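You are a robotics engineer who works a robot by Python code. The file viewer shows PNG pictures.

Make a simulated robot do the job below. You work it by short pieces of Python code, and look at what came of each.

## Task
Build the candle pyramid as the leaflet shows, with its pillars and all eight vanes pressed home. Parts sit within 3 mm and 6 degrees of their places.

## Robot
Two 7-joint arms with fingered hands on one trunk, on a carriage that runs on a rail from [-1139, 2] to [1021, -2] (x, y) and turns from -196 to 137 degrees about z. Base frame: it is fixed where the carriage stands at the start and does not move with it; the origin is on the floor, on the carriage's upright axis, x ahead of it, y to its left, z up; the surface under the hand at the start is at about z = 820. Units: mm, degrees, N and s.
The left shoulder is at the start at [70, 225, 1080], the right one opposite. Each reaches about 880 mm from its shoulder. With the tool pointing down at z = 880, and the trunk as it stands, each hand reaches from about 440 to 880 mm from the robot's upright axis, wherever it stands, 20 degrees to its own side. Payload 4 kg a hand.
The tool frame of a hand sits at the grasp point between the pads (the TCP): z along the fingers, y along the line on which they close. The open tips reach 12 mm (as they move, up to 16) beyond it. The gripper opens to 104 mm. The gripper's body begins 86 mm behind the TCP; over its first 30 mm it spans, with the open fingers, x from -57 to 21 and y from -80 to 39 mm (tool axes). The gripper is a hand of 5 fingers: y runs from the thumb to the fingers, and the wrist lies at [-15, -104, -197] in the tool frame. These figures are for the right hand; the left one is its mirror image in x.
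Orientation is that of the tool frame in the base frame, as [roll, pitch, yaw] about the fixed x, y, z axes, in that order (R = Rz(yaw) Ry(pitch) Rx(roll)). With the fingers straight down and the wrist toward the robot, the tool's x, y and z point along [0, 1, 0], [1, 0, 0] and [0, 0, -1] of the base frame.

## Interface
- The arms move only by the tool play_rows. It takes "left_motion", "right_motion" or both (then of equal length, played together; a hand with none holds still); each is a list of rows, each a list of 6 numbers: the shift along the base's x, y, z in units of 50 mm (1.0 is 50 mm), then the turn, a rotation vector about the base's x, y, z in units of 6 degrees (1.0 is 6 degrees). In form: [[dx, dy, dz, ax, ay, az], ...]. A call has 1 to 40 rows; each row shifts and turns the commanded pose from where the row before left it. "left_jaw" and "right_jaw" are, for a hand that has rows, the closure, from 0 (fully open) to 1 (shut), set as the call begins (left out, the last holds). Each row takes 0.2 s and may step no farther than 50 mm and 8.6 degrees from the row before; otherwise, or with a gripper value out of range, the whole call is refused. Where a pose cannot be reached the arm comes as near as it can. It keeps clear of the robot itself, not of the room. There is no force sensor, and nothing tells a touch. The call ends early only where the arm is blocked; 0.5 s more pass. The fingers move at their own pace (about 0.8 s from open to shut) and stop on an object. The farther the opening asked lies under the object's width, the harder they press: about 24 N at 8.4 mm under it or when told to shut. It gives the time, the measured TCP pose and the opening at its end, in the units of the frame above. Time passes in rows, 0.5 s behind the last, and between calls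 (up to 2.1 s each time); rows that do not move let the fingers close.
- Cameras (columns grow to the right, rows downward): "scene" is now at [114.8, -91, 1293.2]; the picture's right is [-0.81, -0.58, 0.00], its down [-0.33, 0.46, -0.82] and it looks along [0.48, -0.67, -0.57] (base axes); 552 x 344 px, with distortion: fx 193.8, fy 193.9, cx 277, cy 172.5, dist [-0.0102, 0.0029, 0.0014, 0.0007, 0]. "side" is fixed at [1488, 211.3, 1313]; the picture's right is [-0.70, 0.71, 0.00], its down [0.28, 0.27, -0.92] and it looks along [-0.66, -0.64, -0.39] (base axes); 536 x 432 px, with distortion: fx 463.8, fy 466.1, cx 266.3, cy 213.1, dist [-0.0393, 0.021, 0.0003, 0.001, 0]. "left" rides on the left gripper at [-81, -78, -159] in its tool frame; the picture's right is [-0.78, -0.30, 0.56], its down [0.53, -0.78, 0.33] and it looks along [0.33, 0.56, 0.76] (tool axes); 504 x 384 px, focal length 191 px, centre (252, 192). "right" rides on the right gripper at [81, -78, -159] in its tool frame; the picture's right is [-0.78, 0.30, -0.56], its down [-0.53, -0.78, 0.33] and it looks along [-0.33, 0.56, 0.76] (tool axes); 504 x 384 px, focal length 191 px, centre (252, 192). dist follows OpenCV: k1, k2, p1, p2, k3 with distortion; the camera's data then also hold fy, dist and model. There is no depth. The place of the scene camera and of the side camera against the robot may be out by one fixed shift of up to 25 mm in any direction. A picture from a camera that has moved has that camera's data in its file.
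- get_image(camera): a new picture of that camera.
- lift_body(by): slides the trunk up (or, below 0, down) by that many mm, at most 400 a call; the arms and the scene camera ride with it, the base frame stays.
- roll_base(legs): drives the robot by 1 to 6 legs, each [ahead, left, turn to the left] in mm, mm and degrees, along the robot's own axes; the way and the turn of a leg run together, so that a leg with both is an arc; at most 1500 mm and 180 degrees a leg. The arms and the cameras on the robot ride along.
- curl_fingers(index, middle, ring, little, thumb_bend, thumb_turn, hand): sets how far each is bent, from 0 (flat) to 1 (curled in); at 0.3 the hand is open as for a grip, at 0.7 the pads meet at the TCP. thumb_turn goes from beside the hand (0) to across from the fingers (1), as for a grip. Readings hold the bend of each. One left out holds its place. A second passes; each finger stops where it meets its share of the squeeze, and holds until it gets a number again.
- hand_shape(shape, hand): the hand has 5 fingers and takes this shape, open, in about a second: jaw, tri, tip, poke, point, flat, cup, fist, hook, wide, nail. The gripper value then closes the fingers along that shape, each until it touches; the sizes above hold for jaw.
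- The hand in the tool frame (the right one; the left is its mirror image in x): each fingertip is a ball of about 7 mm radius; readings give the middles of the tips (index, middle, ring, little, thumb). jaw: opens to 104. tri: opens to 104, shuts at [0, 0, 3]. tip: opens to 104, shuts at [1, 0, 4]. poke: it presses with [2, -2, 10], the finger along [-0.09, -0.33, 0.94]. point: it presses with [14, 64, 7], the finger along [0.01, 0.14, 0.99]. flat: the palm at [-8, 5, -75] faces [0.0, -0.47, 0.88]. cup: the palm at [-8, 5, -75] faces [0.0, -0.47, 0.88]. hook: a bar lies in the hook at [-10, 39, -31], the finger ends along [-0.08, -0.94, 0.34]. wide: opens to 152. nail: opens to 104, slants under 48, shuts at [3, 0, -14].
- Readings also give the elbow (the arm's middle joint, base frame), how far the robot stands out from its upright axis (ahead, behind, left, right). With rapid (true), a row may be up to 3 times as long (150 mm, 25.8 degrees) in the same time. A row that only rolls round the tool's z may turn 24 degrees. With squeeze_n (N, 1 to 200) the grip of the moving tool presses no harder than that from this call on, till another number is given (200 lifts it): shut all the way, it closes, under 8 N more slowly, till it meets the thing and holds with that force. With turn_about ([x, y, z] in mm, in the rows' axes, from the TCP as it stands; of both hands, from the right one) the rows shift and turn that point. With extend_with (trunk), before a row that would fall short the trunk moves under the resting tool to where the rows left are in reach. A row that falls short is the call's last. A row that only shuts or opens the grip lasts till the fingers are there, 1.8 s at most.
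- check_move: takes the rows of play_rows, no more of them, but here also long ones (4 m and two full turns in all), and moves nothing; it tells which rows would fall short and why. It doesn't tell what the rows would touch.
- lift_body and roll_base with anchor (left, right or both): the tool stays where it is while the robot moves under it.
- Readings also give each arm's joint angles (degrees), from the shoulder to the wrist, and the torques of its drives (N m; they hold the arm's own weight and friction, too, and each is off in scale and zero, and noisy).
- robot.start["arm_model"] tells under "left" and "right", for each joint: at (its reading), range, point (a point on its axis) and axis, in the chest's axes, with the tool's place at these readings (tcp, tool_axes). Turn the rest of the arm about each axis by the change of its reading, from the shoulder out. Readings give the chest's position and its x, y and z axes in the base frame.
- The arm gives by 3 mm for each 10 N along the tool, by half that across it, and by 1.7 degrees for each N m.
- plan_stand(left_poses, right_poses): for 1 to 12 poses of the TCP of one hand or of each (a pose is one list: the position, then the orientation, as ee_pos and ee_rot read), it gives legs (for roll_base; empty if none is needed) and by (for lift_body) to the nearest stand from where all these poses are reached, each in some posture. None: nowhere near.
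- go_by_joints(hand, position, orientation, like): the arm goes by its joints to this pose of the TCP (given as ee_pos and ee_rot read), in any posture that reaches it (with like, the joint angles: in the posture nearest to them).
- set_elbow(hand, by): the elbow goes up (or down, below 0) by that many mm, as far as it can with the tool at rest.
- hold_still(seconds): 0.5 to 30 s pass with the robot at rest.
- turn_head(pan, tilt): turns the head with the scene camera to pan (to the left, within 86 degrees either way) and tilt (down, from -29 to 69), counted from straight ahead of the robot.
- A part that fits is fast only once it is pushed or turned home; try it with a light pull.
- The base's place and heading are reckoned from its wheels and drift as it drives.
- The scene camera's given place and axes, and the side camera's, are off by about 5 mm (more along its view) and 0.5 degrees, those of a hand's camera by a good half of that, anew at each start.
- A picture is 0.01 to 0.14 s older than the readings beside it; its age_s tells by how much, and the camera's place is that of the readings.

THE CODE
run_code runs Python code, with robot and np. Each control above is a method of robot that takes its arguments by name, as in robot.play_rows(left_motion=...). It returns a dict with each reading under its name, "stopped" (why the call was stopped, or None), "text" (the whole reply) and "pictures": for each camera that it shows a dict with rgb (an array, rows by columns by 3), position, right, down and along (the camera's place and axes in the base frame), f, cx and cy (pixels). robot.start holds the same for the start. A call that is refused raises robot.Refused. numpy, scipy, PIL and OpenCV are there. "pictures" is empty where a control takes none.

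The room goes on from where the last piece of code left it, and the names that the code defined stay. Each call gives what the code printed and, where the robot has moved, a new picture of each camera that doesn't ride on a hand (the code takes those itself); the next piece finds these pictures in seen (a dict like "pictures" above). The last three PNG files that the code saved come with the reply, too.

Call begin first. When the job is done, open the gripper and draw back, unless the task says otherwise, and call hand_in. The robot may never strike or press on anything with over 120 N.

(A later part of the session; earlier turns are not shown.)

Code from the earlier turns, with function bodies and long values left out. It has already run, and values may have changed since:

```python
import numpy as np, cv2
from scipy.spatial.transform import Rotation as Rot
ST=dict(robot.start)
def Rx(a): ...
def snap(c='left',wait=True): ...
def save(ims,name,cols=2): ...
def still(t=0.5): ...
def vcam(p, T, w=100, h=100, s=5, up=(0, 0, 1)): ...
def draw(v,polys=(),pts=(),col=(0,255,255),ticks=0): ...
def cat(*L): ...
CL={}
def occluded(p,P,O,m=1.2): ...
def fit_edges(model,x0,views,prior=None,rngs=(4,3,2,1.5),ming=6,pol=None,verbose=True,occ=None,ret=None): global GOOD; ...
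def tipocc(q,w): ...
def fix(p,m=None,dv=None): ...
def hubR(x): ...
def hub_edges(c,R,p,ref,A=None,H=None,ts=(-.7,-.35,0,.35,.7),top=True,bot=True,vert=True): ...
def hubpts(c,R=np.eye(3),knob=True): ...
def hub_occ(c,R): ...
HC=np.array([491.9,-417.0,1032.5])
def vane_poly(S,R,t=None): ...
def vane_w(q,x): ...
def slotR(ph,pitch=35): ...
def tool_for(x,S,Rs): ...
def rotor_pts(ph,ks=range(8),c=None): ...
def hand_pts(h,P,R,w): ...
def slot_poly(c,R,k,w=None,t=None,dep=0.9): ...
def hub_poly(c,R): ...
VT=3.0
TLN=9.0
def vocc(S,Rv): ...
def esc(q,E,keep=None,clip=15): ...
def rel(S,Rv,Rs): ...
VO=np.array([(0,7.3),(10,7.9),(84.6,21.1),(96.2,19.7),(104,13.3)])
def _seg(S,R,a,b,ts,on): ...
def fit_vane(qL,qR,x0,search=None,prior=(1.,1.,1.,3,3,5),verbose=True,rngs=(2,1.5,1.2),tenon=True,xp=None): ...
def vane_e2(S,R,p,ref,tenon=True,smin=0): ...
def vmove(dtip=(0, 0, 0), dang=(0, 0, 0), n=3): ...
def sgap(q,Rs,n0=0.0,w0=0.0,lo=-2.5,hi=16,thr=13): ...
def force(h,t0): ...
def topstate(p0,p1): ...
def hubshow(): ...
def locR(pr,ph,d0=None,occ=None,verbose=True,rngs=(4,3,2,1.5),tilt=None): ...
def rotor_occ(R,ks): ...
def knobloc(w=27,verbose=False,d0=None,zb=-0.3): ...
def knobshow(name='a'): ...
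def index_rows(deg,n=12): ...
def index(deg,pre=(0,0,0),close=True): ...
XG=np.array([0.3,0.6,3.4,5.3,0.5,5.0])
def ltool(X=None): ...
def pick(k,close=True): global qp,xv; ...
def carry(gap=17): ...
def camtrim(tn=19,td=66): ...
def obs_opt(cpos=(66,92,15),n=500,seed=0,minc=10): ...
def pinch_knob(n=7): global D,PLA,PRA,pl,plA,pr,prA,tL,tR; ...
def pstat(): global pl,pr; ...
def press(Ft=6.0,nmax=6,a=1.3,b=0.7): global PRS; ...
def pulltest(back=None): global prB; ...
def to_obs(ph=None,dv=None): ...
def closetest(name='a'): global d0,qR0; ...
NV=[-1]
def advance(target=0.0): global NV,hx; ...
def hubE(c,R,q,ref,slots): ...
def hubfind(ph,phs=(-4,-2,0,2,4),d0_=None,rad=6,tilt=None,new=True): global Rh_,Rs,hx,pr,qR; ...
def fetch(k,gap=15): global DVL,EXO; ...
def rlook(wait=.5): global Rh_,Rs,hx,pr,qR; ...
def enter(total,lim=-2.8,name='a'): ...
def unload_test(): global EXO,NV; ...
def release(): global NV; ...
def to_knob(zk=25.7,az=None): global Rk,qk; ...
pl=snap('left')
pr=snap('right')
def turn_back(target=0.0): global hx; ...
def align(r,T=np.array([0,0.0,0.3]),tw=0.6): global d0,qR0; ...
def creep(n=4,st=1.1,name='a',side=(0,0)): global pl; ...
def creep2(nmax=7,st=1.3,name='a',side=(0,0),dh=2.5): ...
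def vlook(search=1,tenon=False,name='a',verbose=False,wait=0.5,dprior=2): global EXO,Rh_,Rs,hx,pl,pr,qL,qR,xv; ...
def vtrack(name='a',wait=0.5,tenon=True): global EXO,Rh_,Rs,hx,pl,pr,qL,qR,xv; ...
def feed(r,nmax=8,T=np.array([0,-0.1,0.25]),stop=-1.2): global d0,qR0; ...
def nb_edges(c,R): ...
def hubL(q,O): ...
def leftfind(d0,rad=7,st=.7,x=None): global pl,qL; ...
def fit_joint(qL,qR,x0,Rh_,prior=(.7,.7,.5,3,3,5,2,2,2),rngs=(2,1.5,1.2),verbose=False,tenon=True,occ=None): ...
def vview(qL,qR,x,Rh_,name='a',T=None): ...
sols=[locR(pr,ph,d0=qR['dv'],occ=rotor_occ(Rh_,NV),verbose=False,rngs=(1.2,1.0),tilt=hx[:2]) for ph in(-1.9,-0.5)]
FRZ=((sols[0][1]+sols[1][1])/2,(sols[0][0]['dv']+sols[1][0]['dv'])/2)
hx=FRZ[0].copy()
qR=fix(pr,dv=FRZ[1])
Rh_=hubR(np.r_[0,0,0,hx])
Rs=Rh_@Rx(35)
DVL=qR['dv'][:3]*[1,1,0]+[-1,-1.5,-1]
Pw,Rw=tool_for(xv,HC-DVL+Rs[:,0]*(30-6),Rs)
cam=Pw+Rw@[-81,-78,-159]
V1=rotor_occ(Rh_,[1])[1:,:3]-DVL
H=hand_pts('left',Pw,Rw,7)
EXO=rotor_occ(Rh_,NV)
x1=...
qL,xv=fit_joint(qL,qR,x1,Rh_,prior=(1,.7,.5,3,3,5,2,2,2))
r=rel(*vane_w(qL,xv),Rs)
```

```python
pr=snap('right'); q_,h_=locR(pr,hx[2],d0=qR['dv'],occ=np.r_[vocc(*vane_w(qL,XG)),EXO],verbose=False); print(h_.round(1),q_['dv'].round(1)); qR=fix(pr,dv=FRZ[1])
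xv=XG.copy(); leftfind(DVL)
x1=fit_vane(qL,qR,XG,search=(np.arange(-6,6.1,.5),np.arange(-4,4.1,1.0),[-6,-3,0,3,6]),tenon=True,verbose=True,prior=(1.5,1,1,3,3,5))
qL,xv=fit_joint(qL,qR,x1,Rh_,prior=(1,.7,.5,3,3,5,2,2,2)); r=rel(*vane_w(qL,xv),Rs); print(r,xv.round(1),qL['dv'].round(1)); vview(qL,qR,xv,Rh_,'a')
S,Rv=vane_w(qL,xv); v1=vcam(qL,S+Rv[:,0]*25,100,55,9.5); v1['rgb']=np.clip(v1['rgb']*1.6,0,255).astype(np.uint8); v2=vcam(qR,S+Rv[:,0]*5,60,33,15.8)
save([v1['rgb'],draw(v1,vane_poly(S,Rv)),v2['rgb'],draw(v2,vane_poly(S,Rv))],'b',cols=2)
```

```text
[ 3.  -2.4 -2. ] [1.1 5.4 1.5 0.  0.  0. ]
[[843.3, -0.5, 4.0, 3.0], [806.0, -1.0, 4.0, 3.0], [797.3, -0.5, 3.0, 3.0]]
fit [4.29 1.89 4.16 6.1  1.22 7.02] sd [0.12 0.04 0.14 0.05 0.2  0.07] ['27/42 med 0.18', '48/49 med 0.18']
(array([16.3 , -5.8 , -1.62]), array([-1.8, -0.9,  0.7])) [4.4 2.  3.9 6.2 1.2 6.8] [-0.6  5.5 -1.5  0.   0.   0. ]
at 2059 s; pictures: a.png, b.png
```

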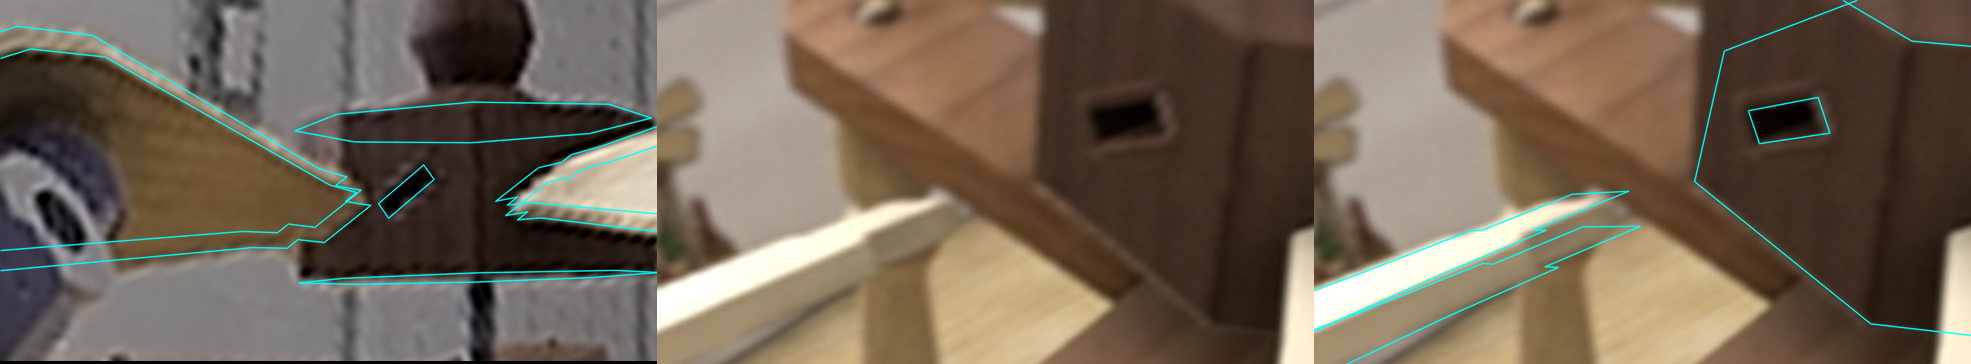

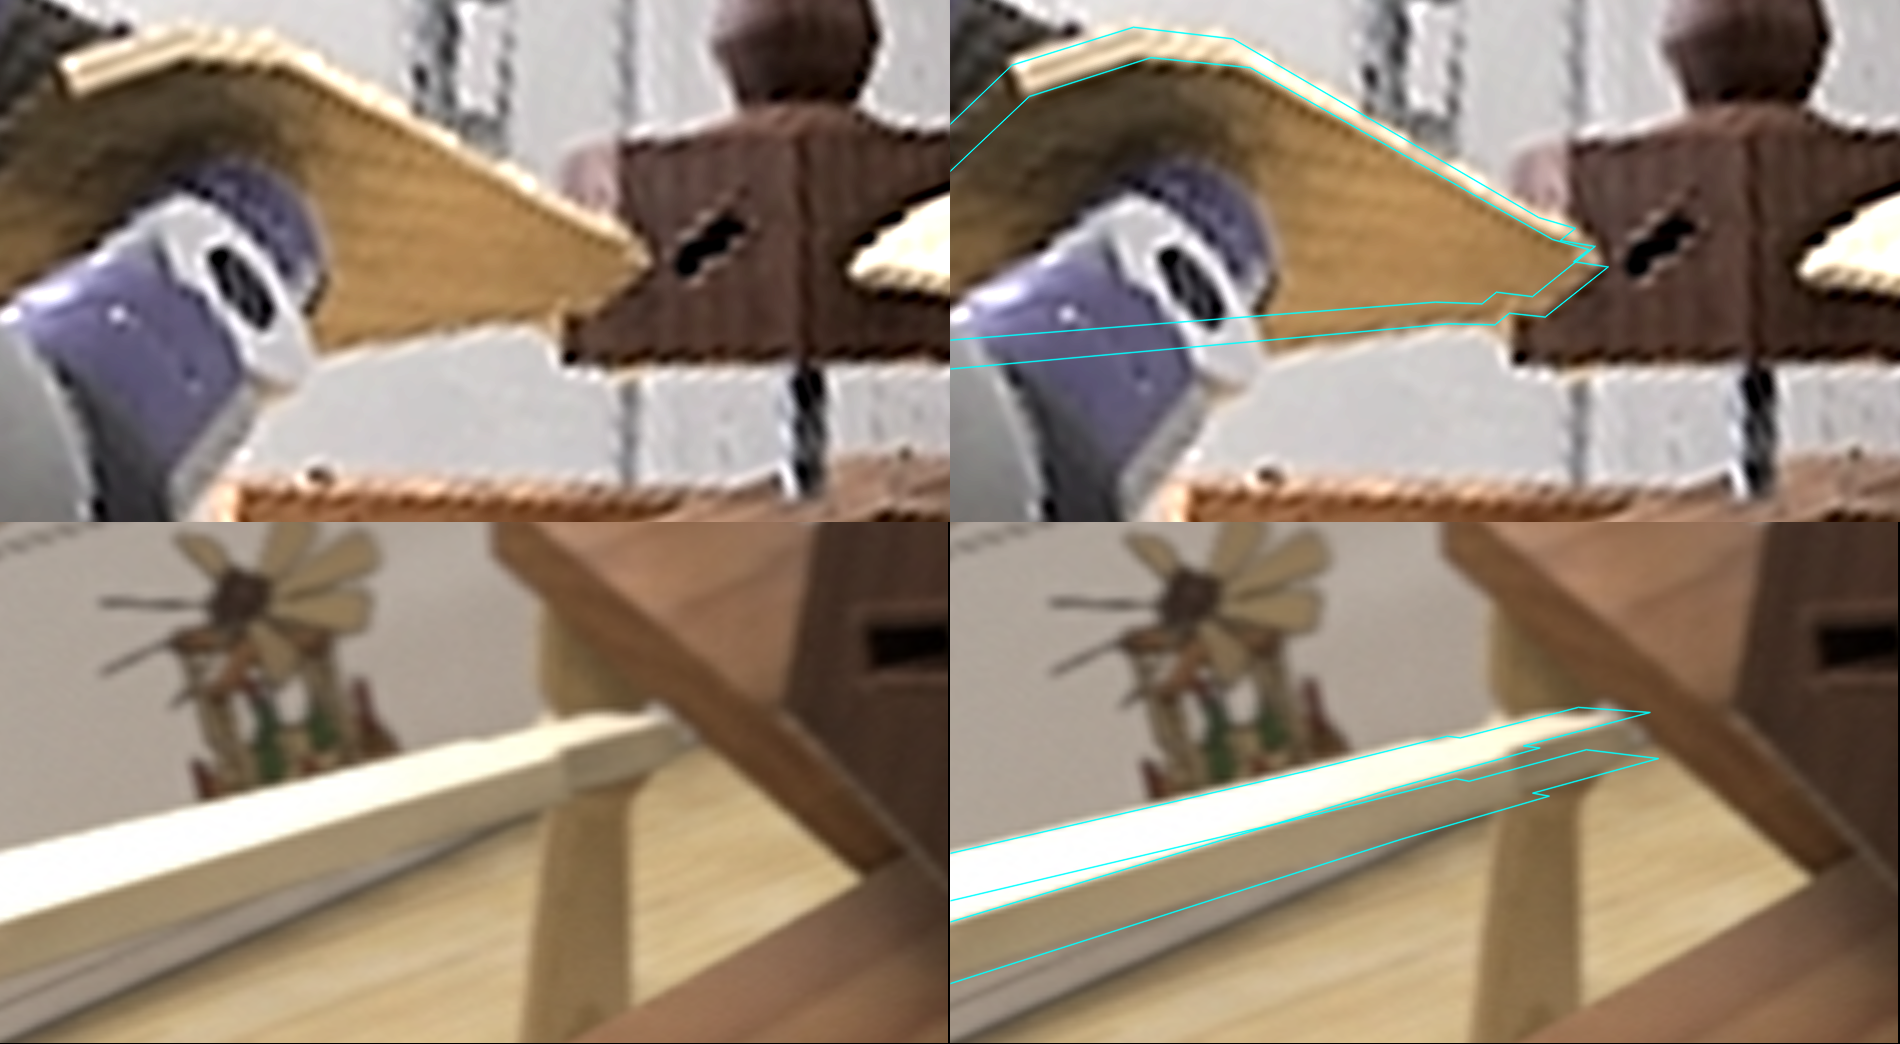

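```python
XF=xv.copy()
def vtrack(name='a',wait=0.5,tenon=True,rad=3.2):
    global pl,pr,qR,qL,hx,Rh_,Rs,xv,EXO
    if wait: still(wait)
    EXO=rotor_occ(Rh_,NV); leftfind(qL['dv'][:3],rad=rad,st=.4,x=XF); dL=qL['dv'].copy()
    pr=snap('right'); vo=np.r_[vocc(*vane_w(qL,XF)),EXO]
    qR,hx=locR(pr,hx[2],d0=qR['dv'],occ=vo,verbose=False); raw=np.r_[hx,qR['dv'][:3]]
    if FRZ is not None and abs(hx[2]-FRZ[0][2])<2 and np.linalg.norm(qR['dv'][:3]-FRZ[1][:3])<0.8: hx=FRZ[0].copy(); qR=fix(pr,dv=FRZ[1])
    Rh_=Rot.from_euler('xyz',hx,degrees=True).as_matrix(); Rs=Rh_@Rx(35)
    q=qL; a=HC-q['position']; a/=np.linalg.norm(a); ref=vane_w(q,XF); Ot=tipocc(q,7.5)
    Ev=vane_e2(*ref,qR,ref,tenon); kv=~occluded(qR,Ev[0],Ot)
    b=max((esc(qR,tuple(e+a*i+Rs[:,2]*j for e in Ev),kv)-abs(j)*15,i,j) for i in np.arange(-3,3.1,.4) for j in np.arange(-1.2,1.3,.3))
    dL[:3]+=a*b[1]; q=fix(pl,dv=dL)
    qL,xv=fit_joint(q,qR,XF.copy(),Rh_,tenon=tenon,prior=(.3,.3,.3,.5,.3,1.5,1.5,1.5,1.5))
    r=rel(*vane_w(qL,xv),Rs); print('tip',r[0],'ang',r[1],'hub',hx.round(1),'raw',raw.round(1),'dvL',qL['dv'][:3].round(1),'xv',xv.round(1),'gap',sgap(qR,Rs))
    if name: vview(qL,qR,xv,Rh_,name)
    return r
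A=np.array([-0.8,0,0]); T=np.array([0,-0.1,0.25])
vmove(np.array([10,0,0.3])-r[0],A-r[1],4); r=vtrack(name='b')
e=(T-r[0])*.9; e[0]=4.5-r[0][0]; vmove(e,(0,0,0),4); r=vtrack()
```

```text
tip [11.23  0.28  0.31] ang [-0.7 -0.  -0. ] hub [ 3.  -2.5 -1.2] raw [ 3.1 -2.3 -2.1  1.2  5.5  1.5] dvL [ 1.6  5.6 -1.4] xv [4.5 2.1 4.  6.1 1.2 6.7] gap [(0.9, 20), (13.6, 38)]
tip [4.18 0.58 0.67] ang [-0.7  0.  -0. ] hub [ 3.  -2.5 -1.2] raw [ 3.1 -2.3 -2.1  1.2  5.5  1.5] dvL [ 1.3  5.3 -1.8] xv [4.5 2.  3.9 6.  1.2 6.6] gap [(1.0, 17), (7.3, 25), (14.1, 29)]
at 2062 s; pictures: scene, side, b.png, a.png
```

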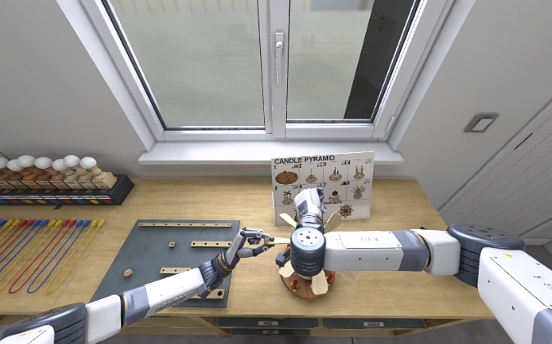

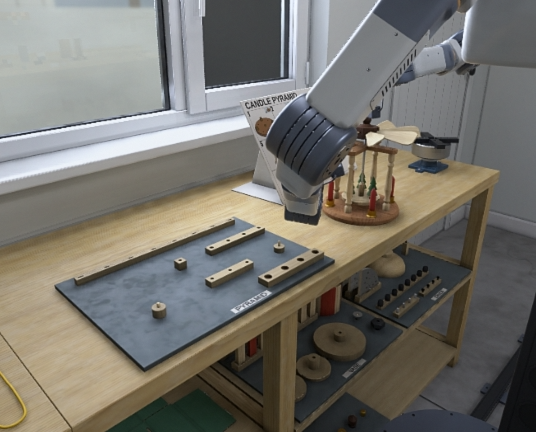

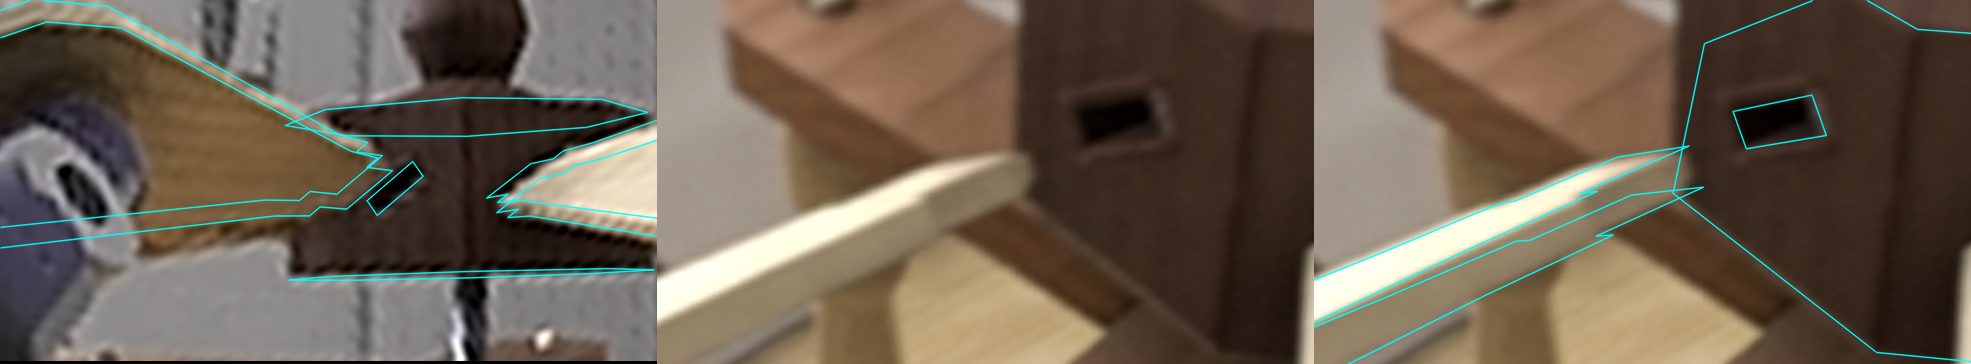

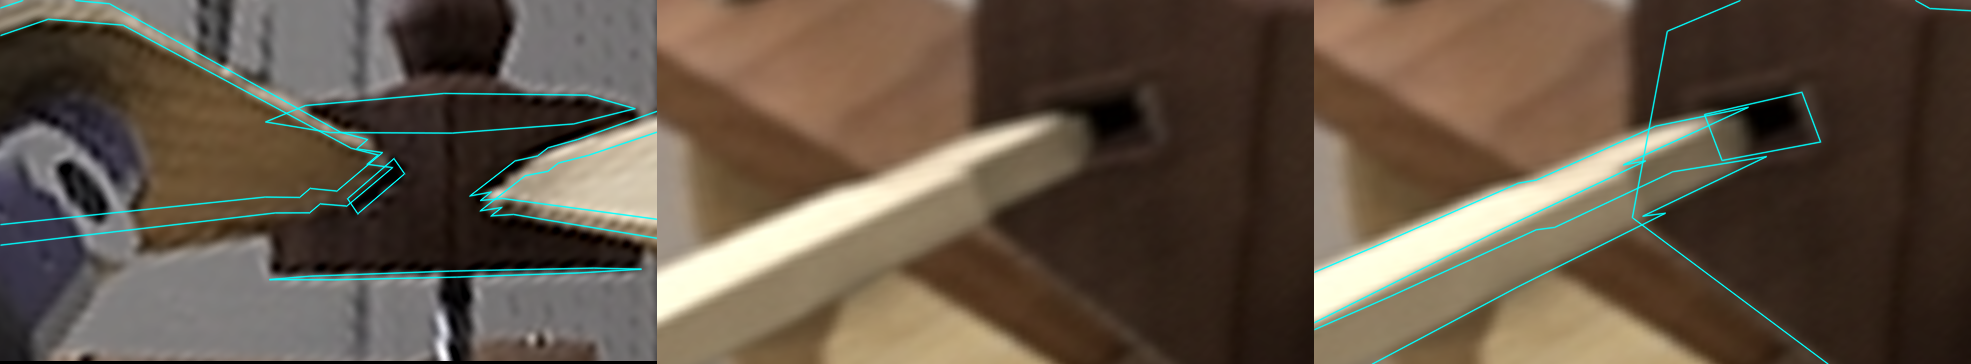

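```python
r=feed(r,nmax=9)
```

```text
tip [2.77 0.03 0.39] ang [0.3 0.4 0.2] hub [ 3.  -2.5 -1.2] raw [ 3.1 -2.3 -2.1  1.1  5.5  1.5] dvL [0.1 5.3 0.3] xv [4.2 1.7 3.9 5.6 1.3 5.7] gap [(0.9, 16), (6.0, 31)]
tip [ 1.25 -0.08  0.44] ang [0.2 0.4 0.1] hub [ 3.  -2.5 -1.2] raw [ 3.1 -2.3 -2.2  1.2  5.5  1.6] dvL [ 0.4  5.  -1.5] xv [4.2 1.8 4.  5.7 1.3 5.8] gap [(0.9, 17), (4.6, 33), (11.6, 18)]
tip [ 1.12 -0.19  0.49] ang [0.1 0.5 0.1] hub [ 3.  -2.5 -1.2] raw [ 3.  -2.4 -0.4  1.2  5.5  1.5] dvL [ 3.   5.9 -1.2] xv [4.4 2.1 4.1 5.7 1.3 5.8] gap [(0.9, 13), (3.0, 20), (9.4, 24)]
tip [1.67 0.03 0.32] ang [-0.1  0.3  0.3] hub [ 3.  -2.5 -1.2] raw [ 2.9 -2.6 -0.6  1.2  5.5  1.5] dvL [4.  5.8 0.1] xv [4.3 2.1 4.  5.6 1.4 6.1] gap [(1.0, 18), (4.3, 14), (8.4, 22)]
tip [-1.3   0.38  0.01] ang [0.2 0.1 0.3] hub [ 3.  -2.5 -1.2] raw [ 2.9 -2.5 -2.4  1.3  5.1  1.5] dvL [1.5 6.6 0.3] xv [4.3 1.9 4.  6.  1.5 5.8] gap [(0.8, 20), (6.8, 21)]
at 2069 s; pictures: scene, side, a.png
```

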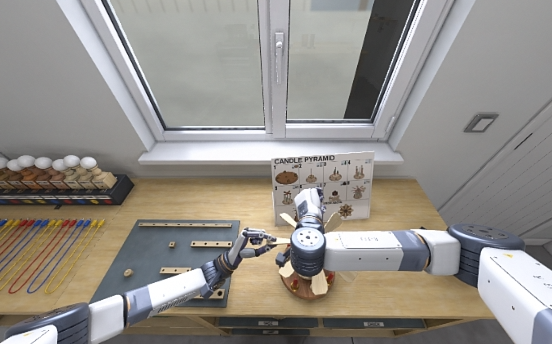

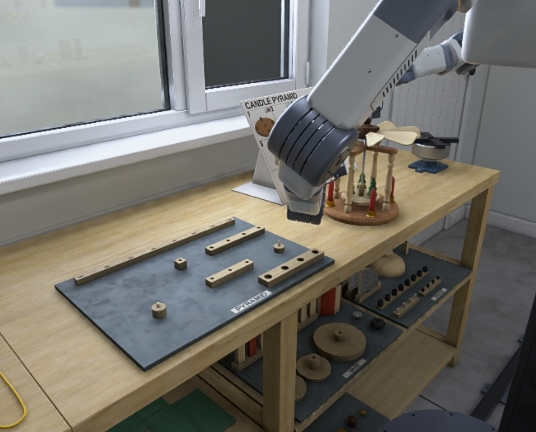

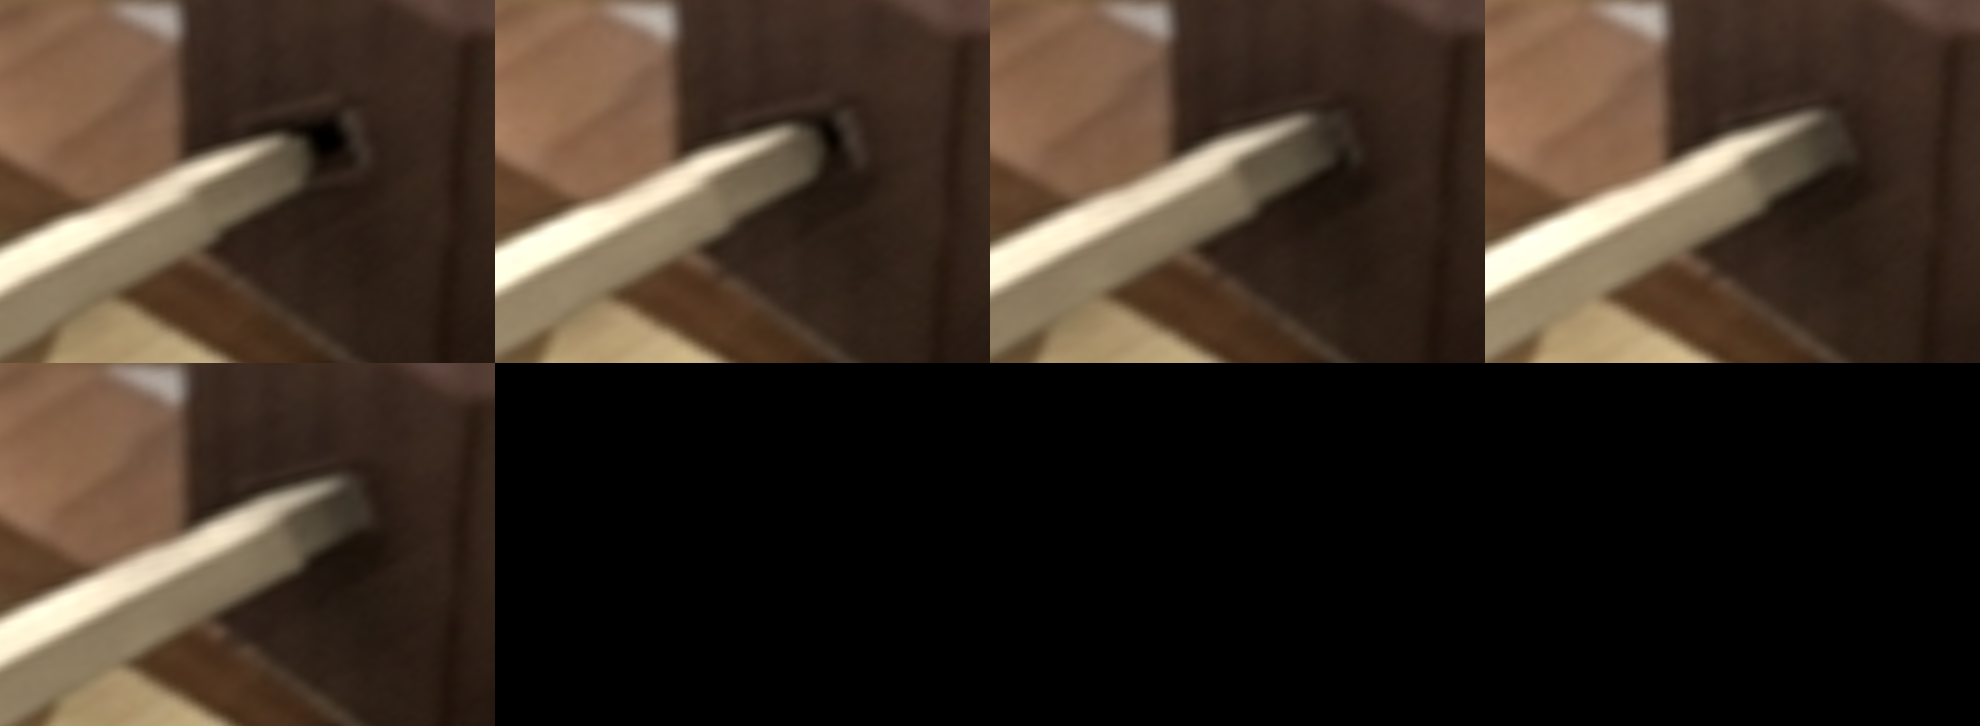

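```python
FRZ=None; creep2(10,dh=3.0)
```

```text
hub moved [-0.18  0.26 -0.  ] [ 2.7 -2.7 -0.9] L [ 612.2 -420.8 1038.3] gap [(1.5, 19), (6.2, 33)]
hub moved [0.01 0.05 0.08] [ 2.8 -2.7 -1.2] L [ 610.1 -419.6 1039.1] gap [(1.3, 17), (5.3, 38)]
hub moved [ 0.01 -0.09  0.05] [ 2.7 -2.8 -1.6] L [ 609.5 -419.7 1039.3] gap [(1.3, 20), (3.7, 43)]
hub moved [ 0.06 -0.34  0.04] [ 2.8 -2.9 -1.8] L [ 608.3 -420.1 1038.7] gap [(1.4, 21), (2.7, 33)]
hub moved [ 0.1  -0.38  0.09] [ 2.8 -2.9 -1.8] L [ 606.9 -418.4 1038.7] gap [(1.4, 44)]
hub moved [-0.29 -0.4   0.09] [ 2.7 -3.  -1.8] L [ 605.3 -420.1 1039.7] gap [(0.0, 24)]
hub moved [-1.04 -0.3  -0.1 ] [ 2.2 -3.6 -1. ] L [ 604.3 -418.7 1039.7] gap [(0.2, 22)]
seated
at 2078 s; pictures: scene, side, a.png
```

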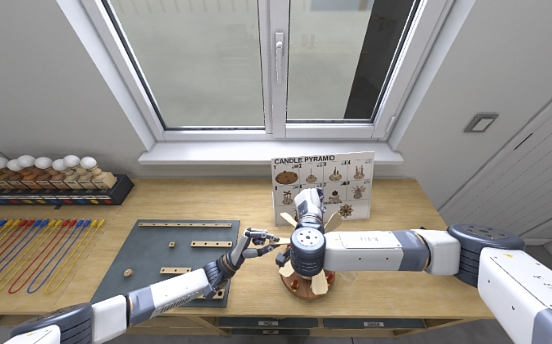

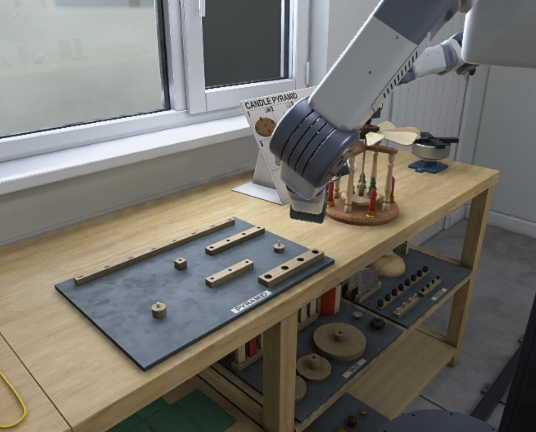

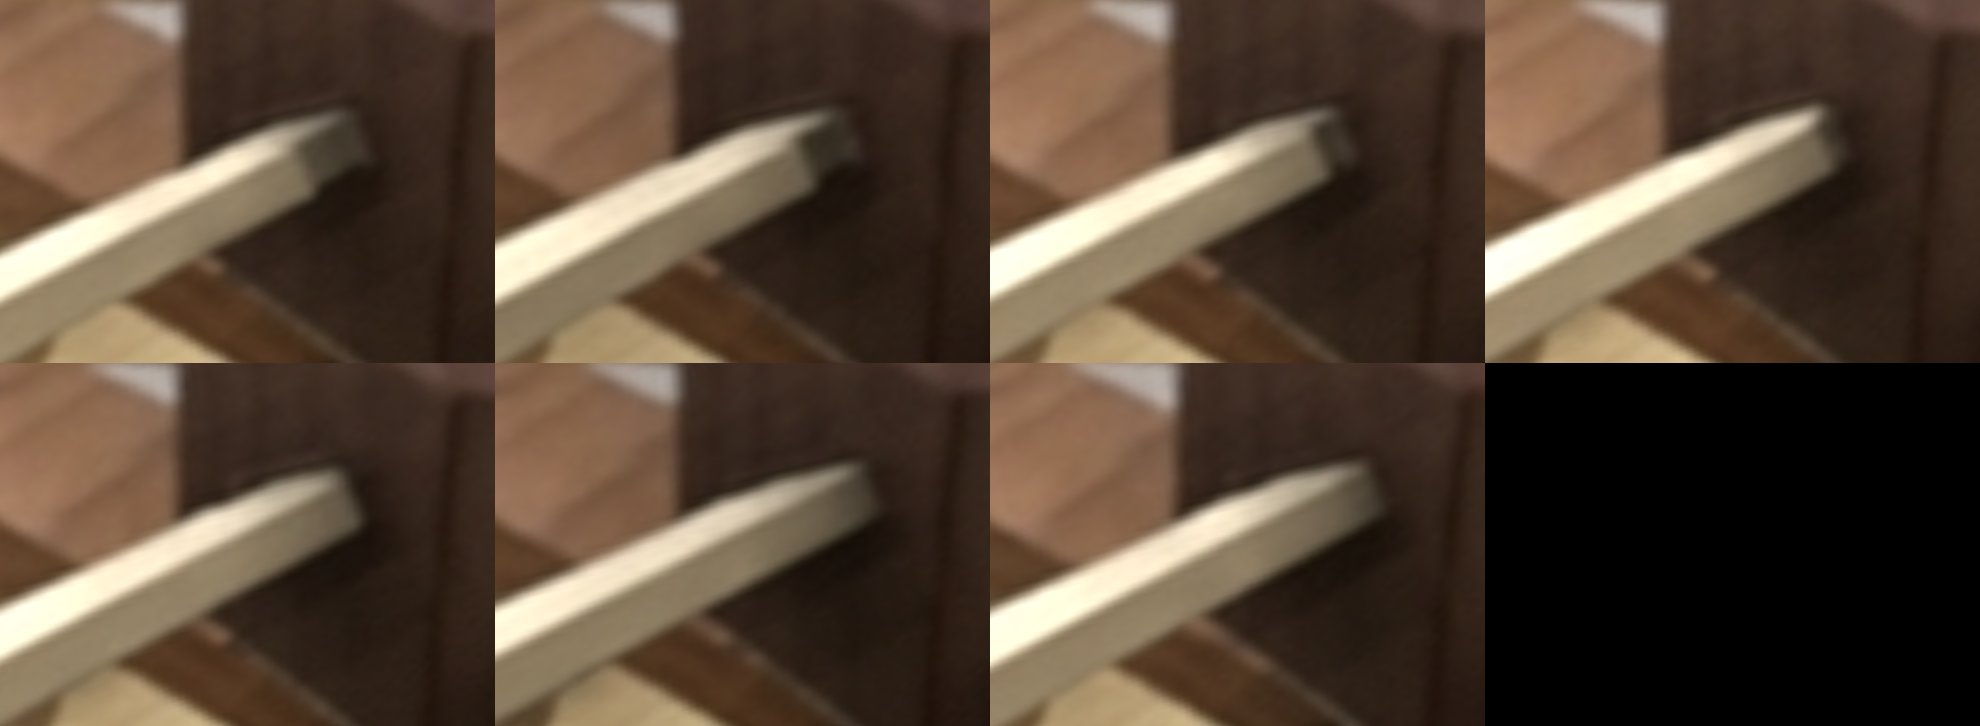

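```python
CL['rotor']=rotor_pts(hx[2],ks=NV+[0]); to_knob(); pinch_knob()
```

```text
((16.1, 'hub', [0.0, 27.0, 4.0]), [486.0, -423.0, 1094.0])
right at [ 485.4 -423.7 1093.2] err [-0.12 -0.69 -0.96] q [55.7, 41.4, -67.2, 92.4, 110.2, -80.1, -36.9] elbow [159.1, -297.8, 1266.9] tips [[-0.9, 28.0, 4.9], [-9.2, -4.0, -46.5], [-0.9, -28.6, 3.0]]
knob err [  5.8  -0.1 -31.8] [ 0.9  2.6 -0.3]
knob err [-1.4 -0.2 -2.5] [ 1.5  3.2 -0.3]
knob err [-0.3 -0.9 -0.2] [ 0.3  3.9 -0.3] [ 489.1 -423.6 1061.1]
gap 28.4 tips [[0.2, 19.2, 4.3], [-9.2, -4.0, -46.5], [-25.2, -7.1, -56.4], [-35.8, -8.8, -60.9], [-0.2, -20.2, 1.9]]
gap 19.8 tips [[0.1, 15.1, 3.3], [-8.5, -4.3, -51.6], [-24.6, -7.1, -59.9], [-35.9, -7.3, -65.5], [-0.8, -16.8, 3.7]]
on closing hub [-0.4  1.4] cross [-0.7  0.2] base [ 0.1 -0.2] 18.9 [1.3, 15.7, 4.5] [-0.8, -16.8, 3.7]
at 2091 s; pictures: scene, side, a.png
```

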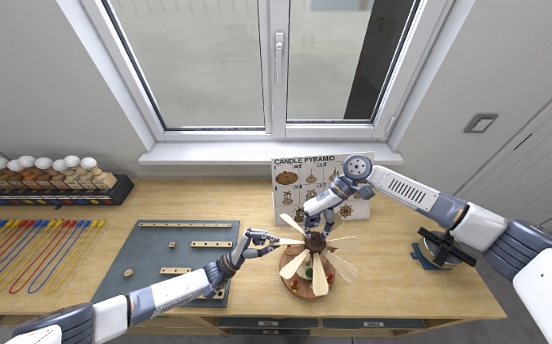

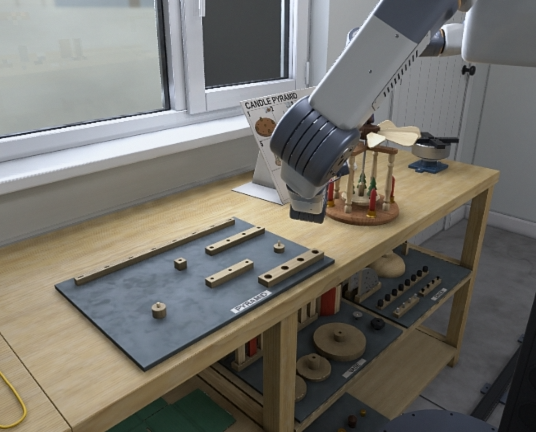

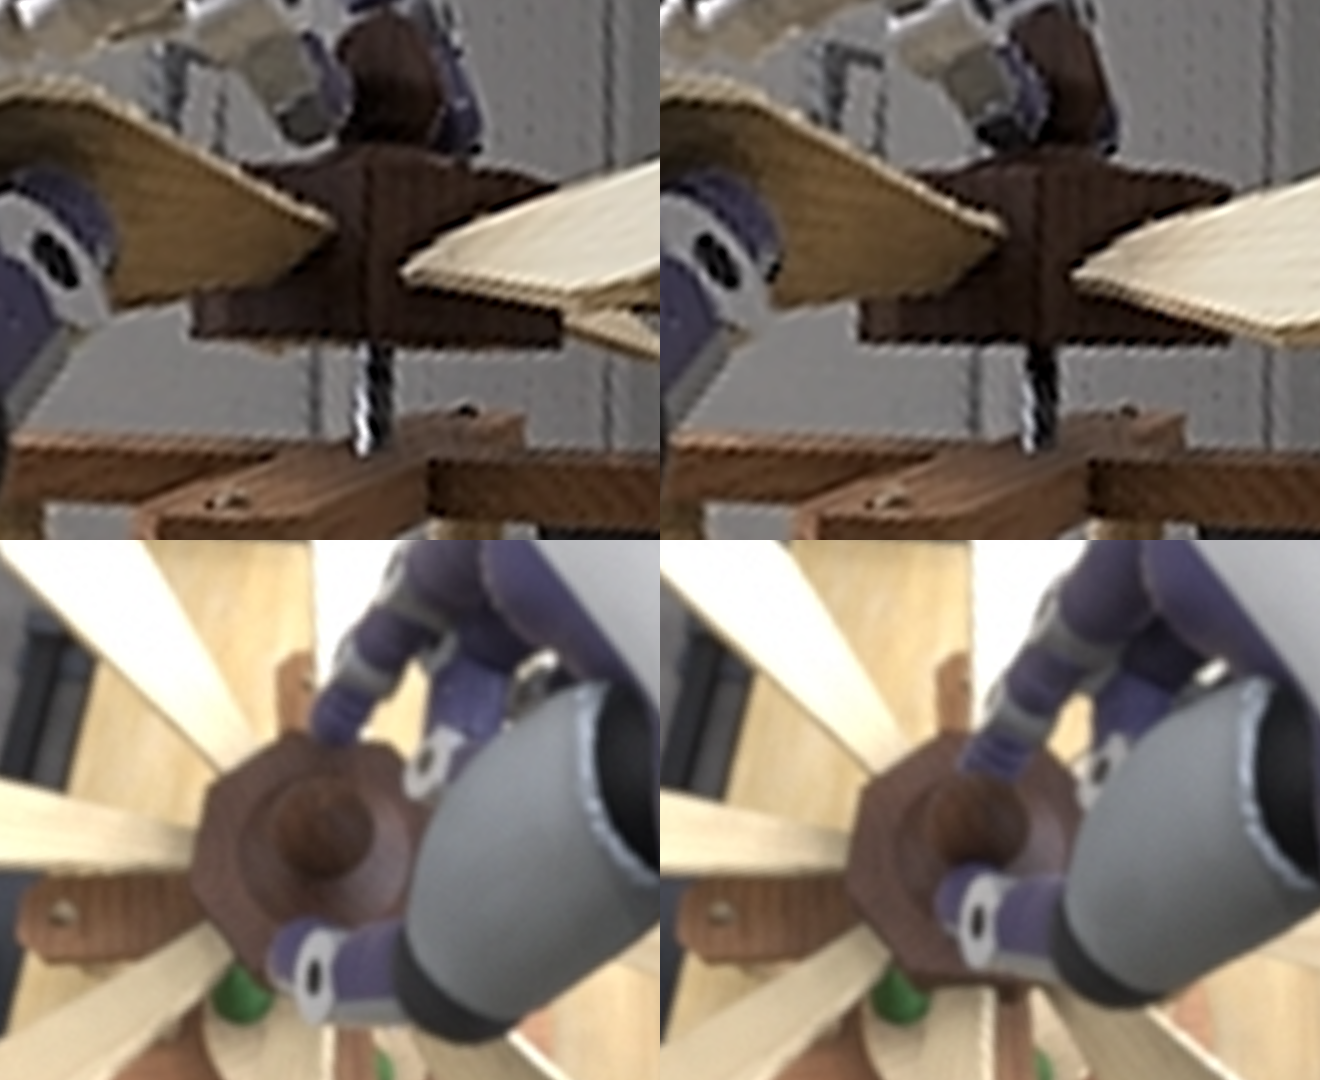

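```python
press(Ft=6.5)
```

```text
L [ 0.4 -1.2 -0.4] R [ 1.2 -0.5  0.2] FL [0.3 0.9 1. ] FR [0.2 0.1 0.1] hub [-0.2  0.3] cross [-0.2  0.6] base [-0.5  0.9] thumbR -16.2
L [-0.9 -1.4 -0.5] R [ 1.4 -0.6  0. ] FL [-1.4  1.6  1.8] FR [ 1.6 -0.8 -2. ] hub [-0.   0.3] cross [0.2 1. ] base [-1.4  2.7] thumbR -17.4
L [-2.7 -0.7  0.8] R [1.7 0.3 0.5] FL [-1.8  1.3  1.8] FR [ 2.4 -0.6 -2.8] hub [-0.6  0.4] cross [-0.6  0.9] base [-1.6  2.2] thumbR -17.7
L [-4.  -1.4 -0.5] R [2.  0.1 0.3] FL [-1.8  1.7  2.6] FR [ 3.9 -0.3 -1.5] hub [-0.5  0.6] cross [-0.5  1. ] base [-1.8  2.6] thumbR -17.7
L [-4.3 -0.1 -0.2] R [ 2.7 -0.5 -0.4] FL [-0.5  2.3  2.1] FR [ 2.6  0.7 -2.2] hub [-0.4  0.6] cross [-0.8  1.1] base [-2.4  4.1] thumbR -16.7
L [-5.4  0.2 -1.7] R [ 2.7 -0.7 -0.6] FL [-3.   1.5  2.3] FR [ 4.6 -0.  -2.7] hub [-0.6  0.5] cross [-0.8  1.5] base [-2.2  3.8] thumbR -17.6
pressed (7.800000000000001, 4.199999999999999, np.float64(3.817474823733466)) peak 3.817474823733466
at 2100 s; pictures: scene, side, a.png
```

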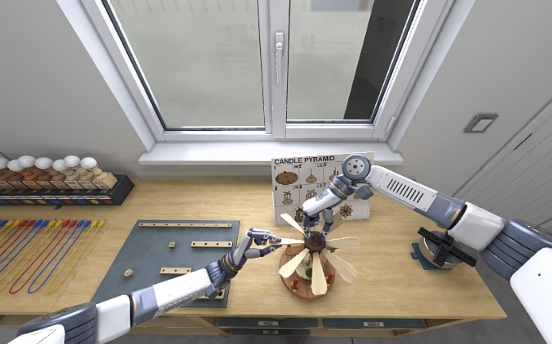

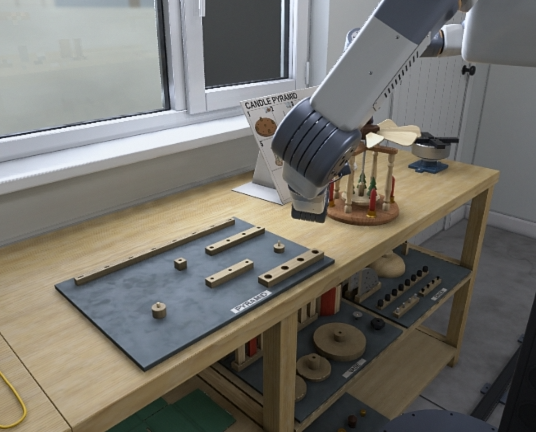

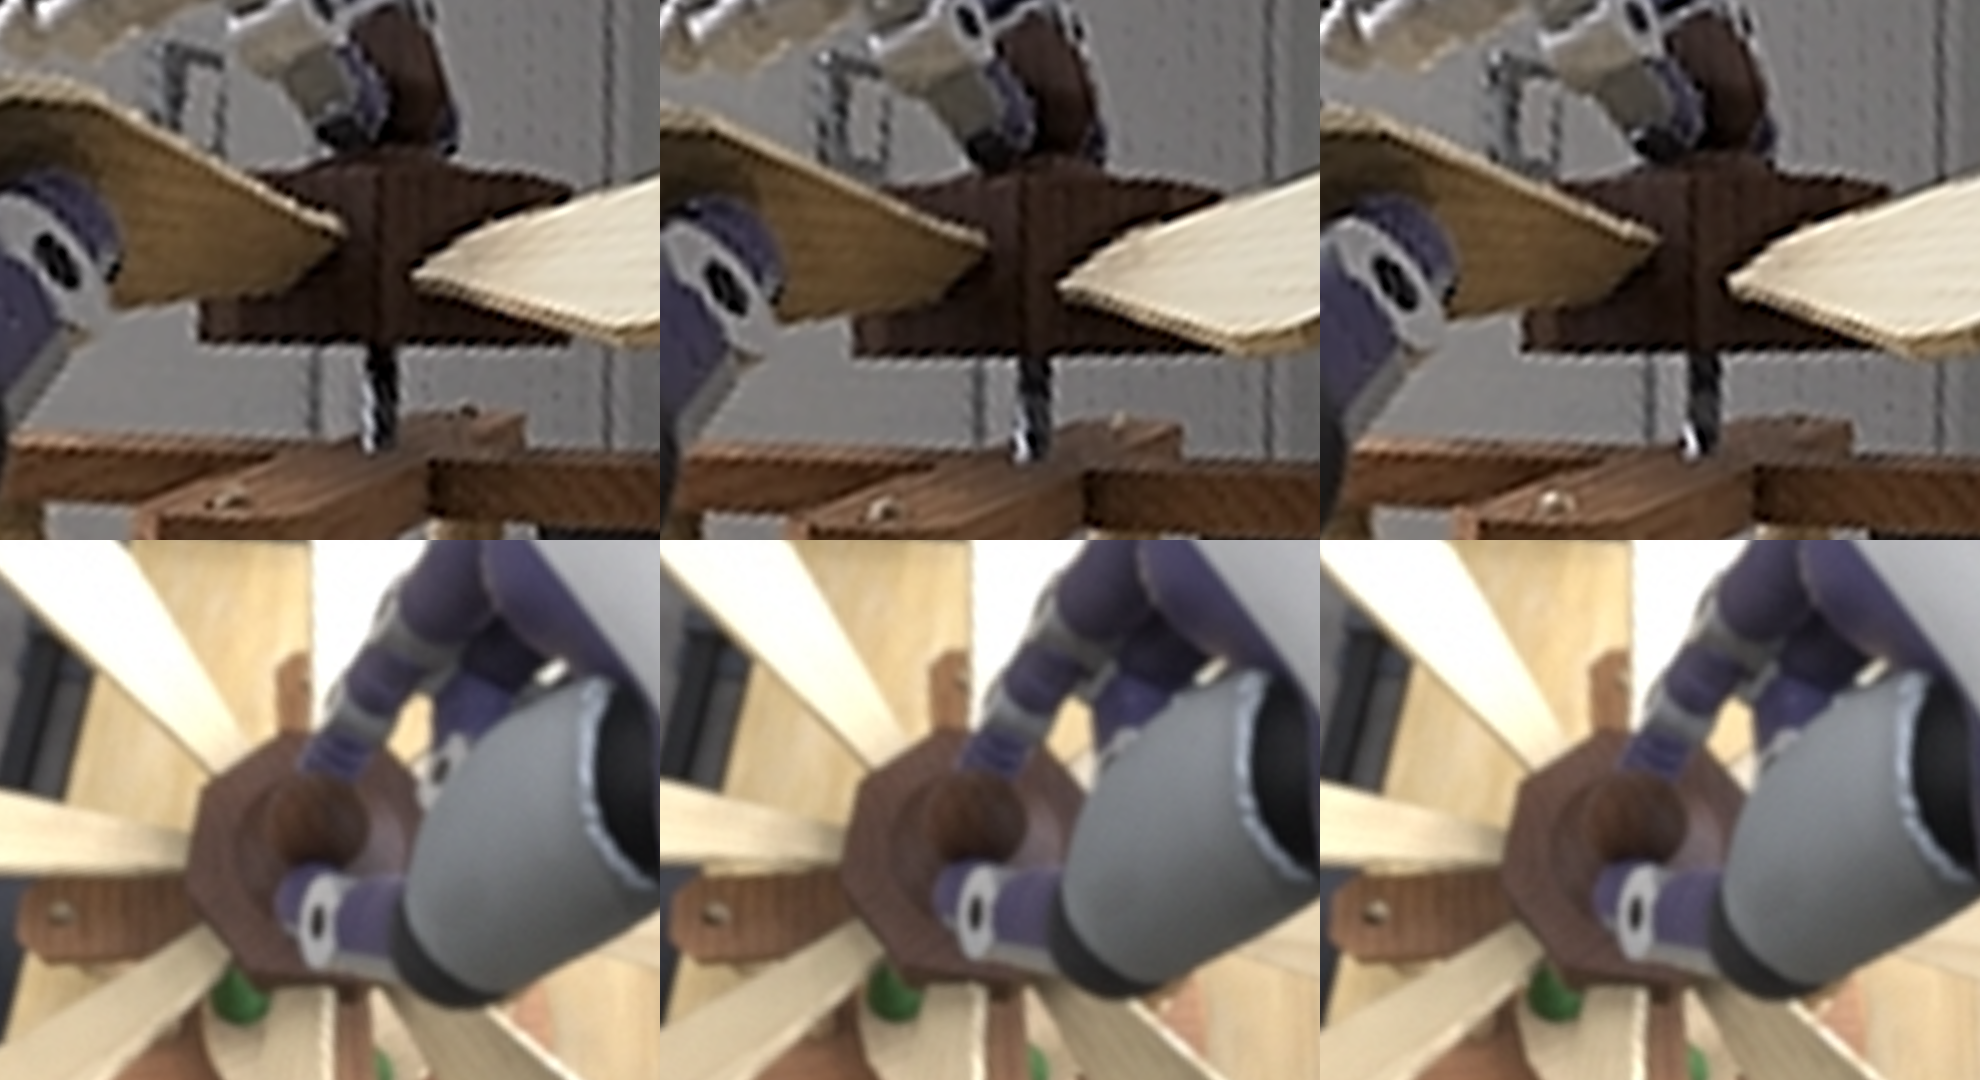

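```python
press(Ft=6.0,nmax=2,a=1.3,b=0.6)
```

```text
L [-7.1 -1.2 -1.5] R [ 4.5 -0.7 -0.6] FL [-1.6  1.6  2.2] FR [ 3.4 -0.7 -3.5] hub [-0.8  0.9] cross [-3.   0.7] base [-3.1  5.8] thumbR -17.6
L [-7.2 -0.7 -1.1] R [ 4.3 -0.7 -0.7] FL [-2.3  1.2  3. ] FR [ 4.3 -0.4 -3.9] hub [-0.8  0.8] cross [-2.2  0.9] base [-3.   5.5] thumbR -17.6
pressed (2.6, 1.2, np.float64(3.29496878787121)) peak 3.29496878787121
at 2103 s; pictures: scene, side, a.png
```

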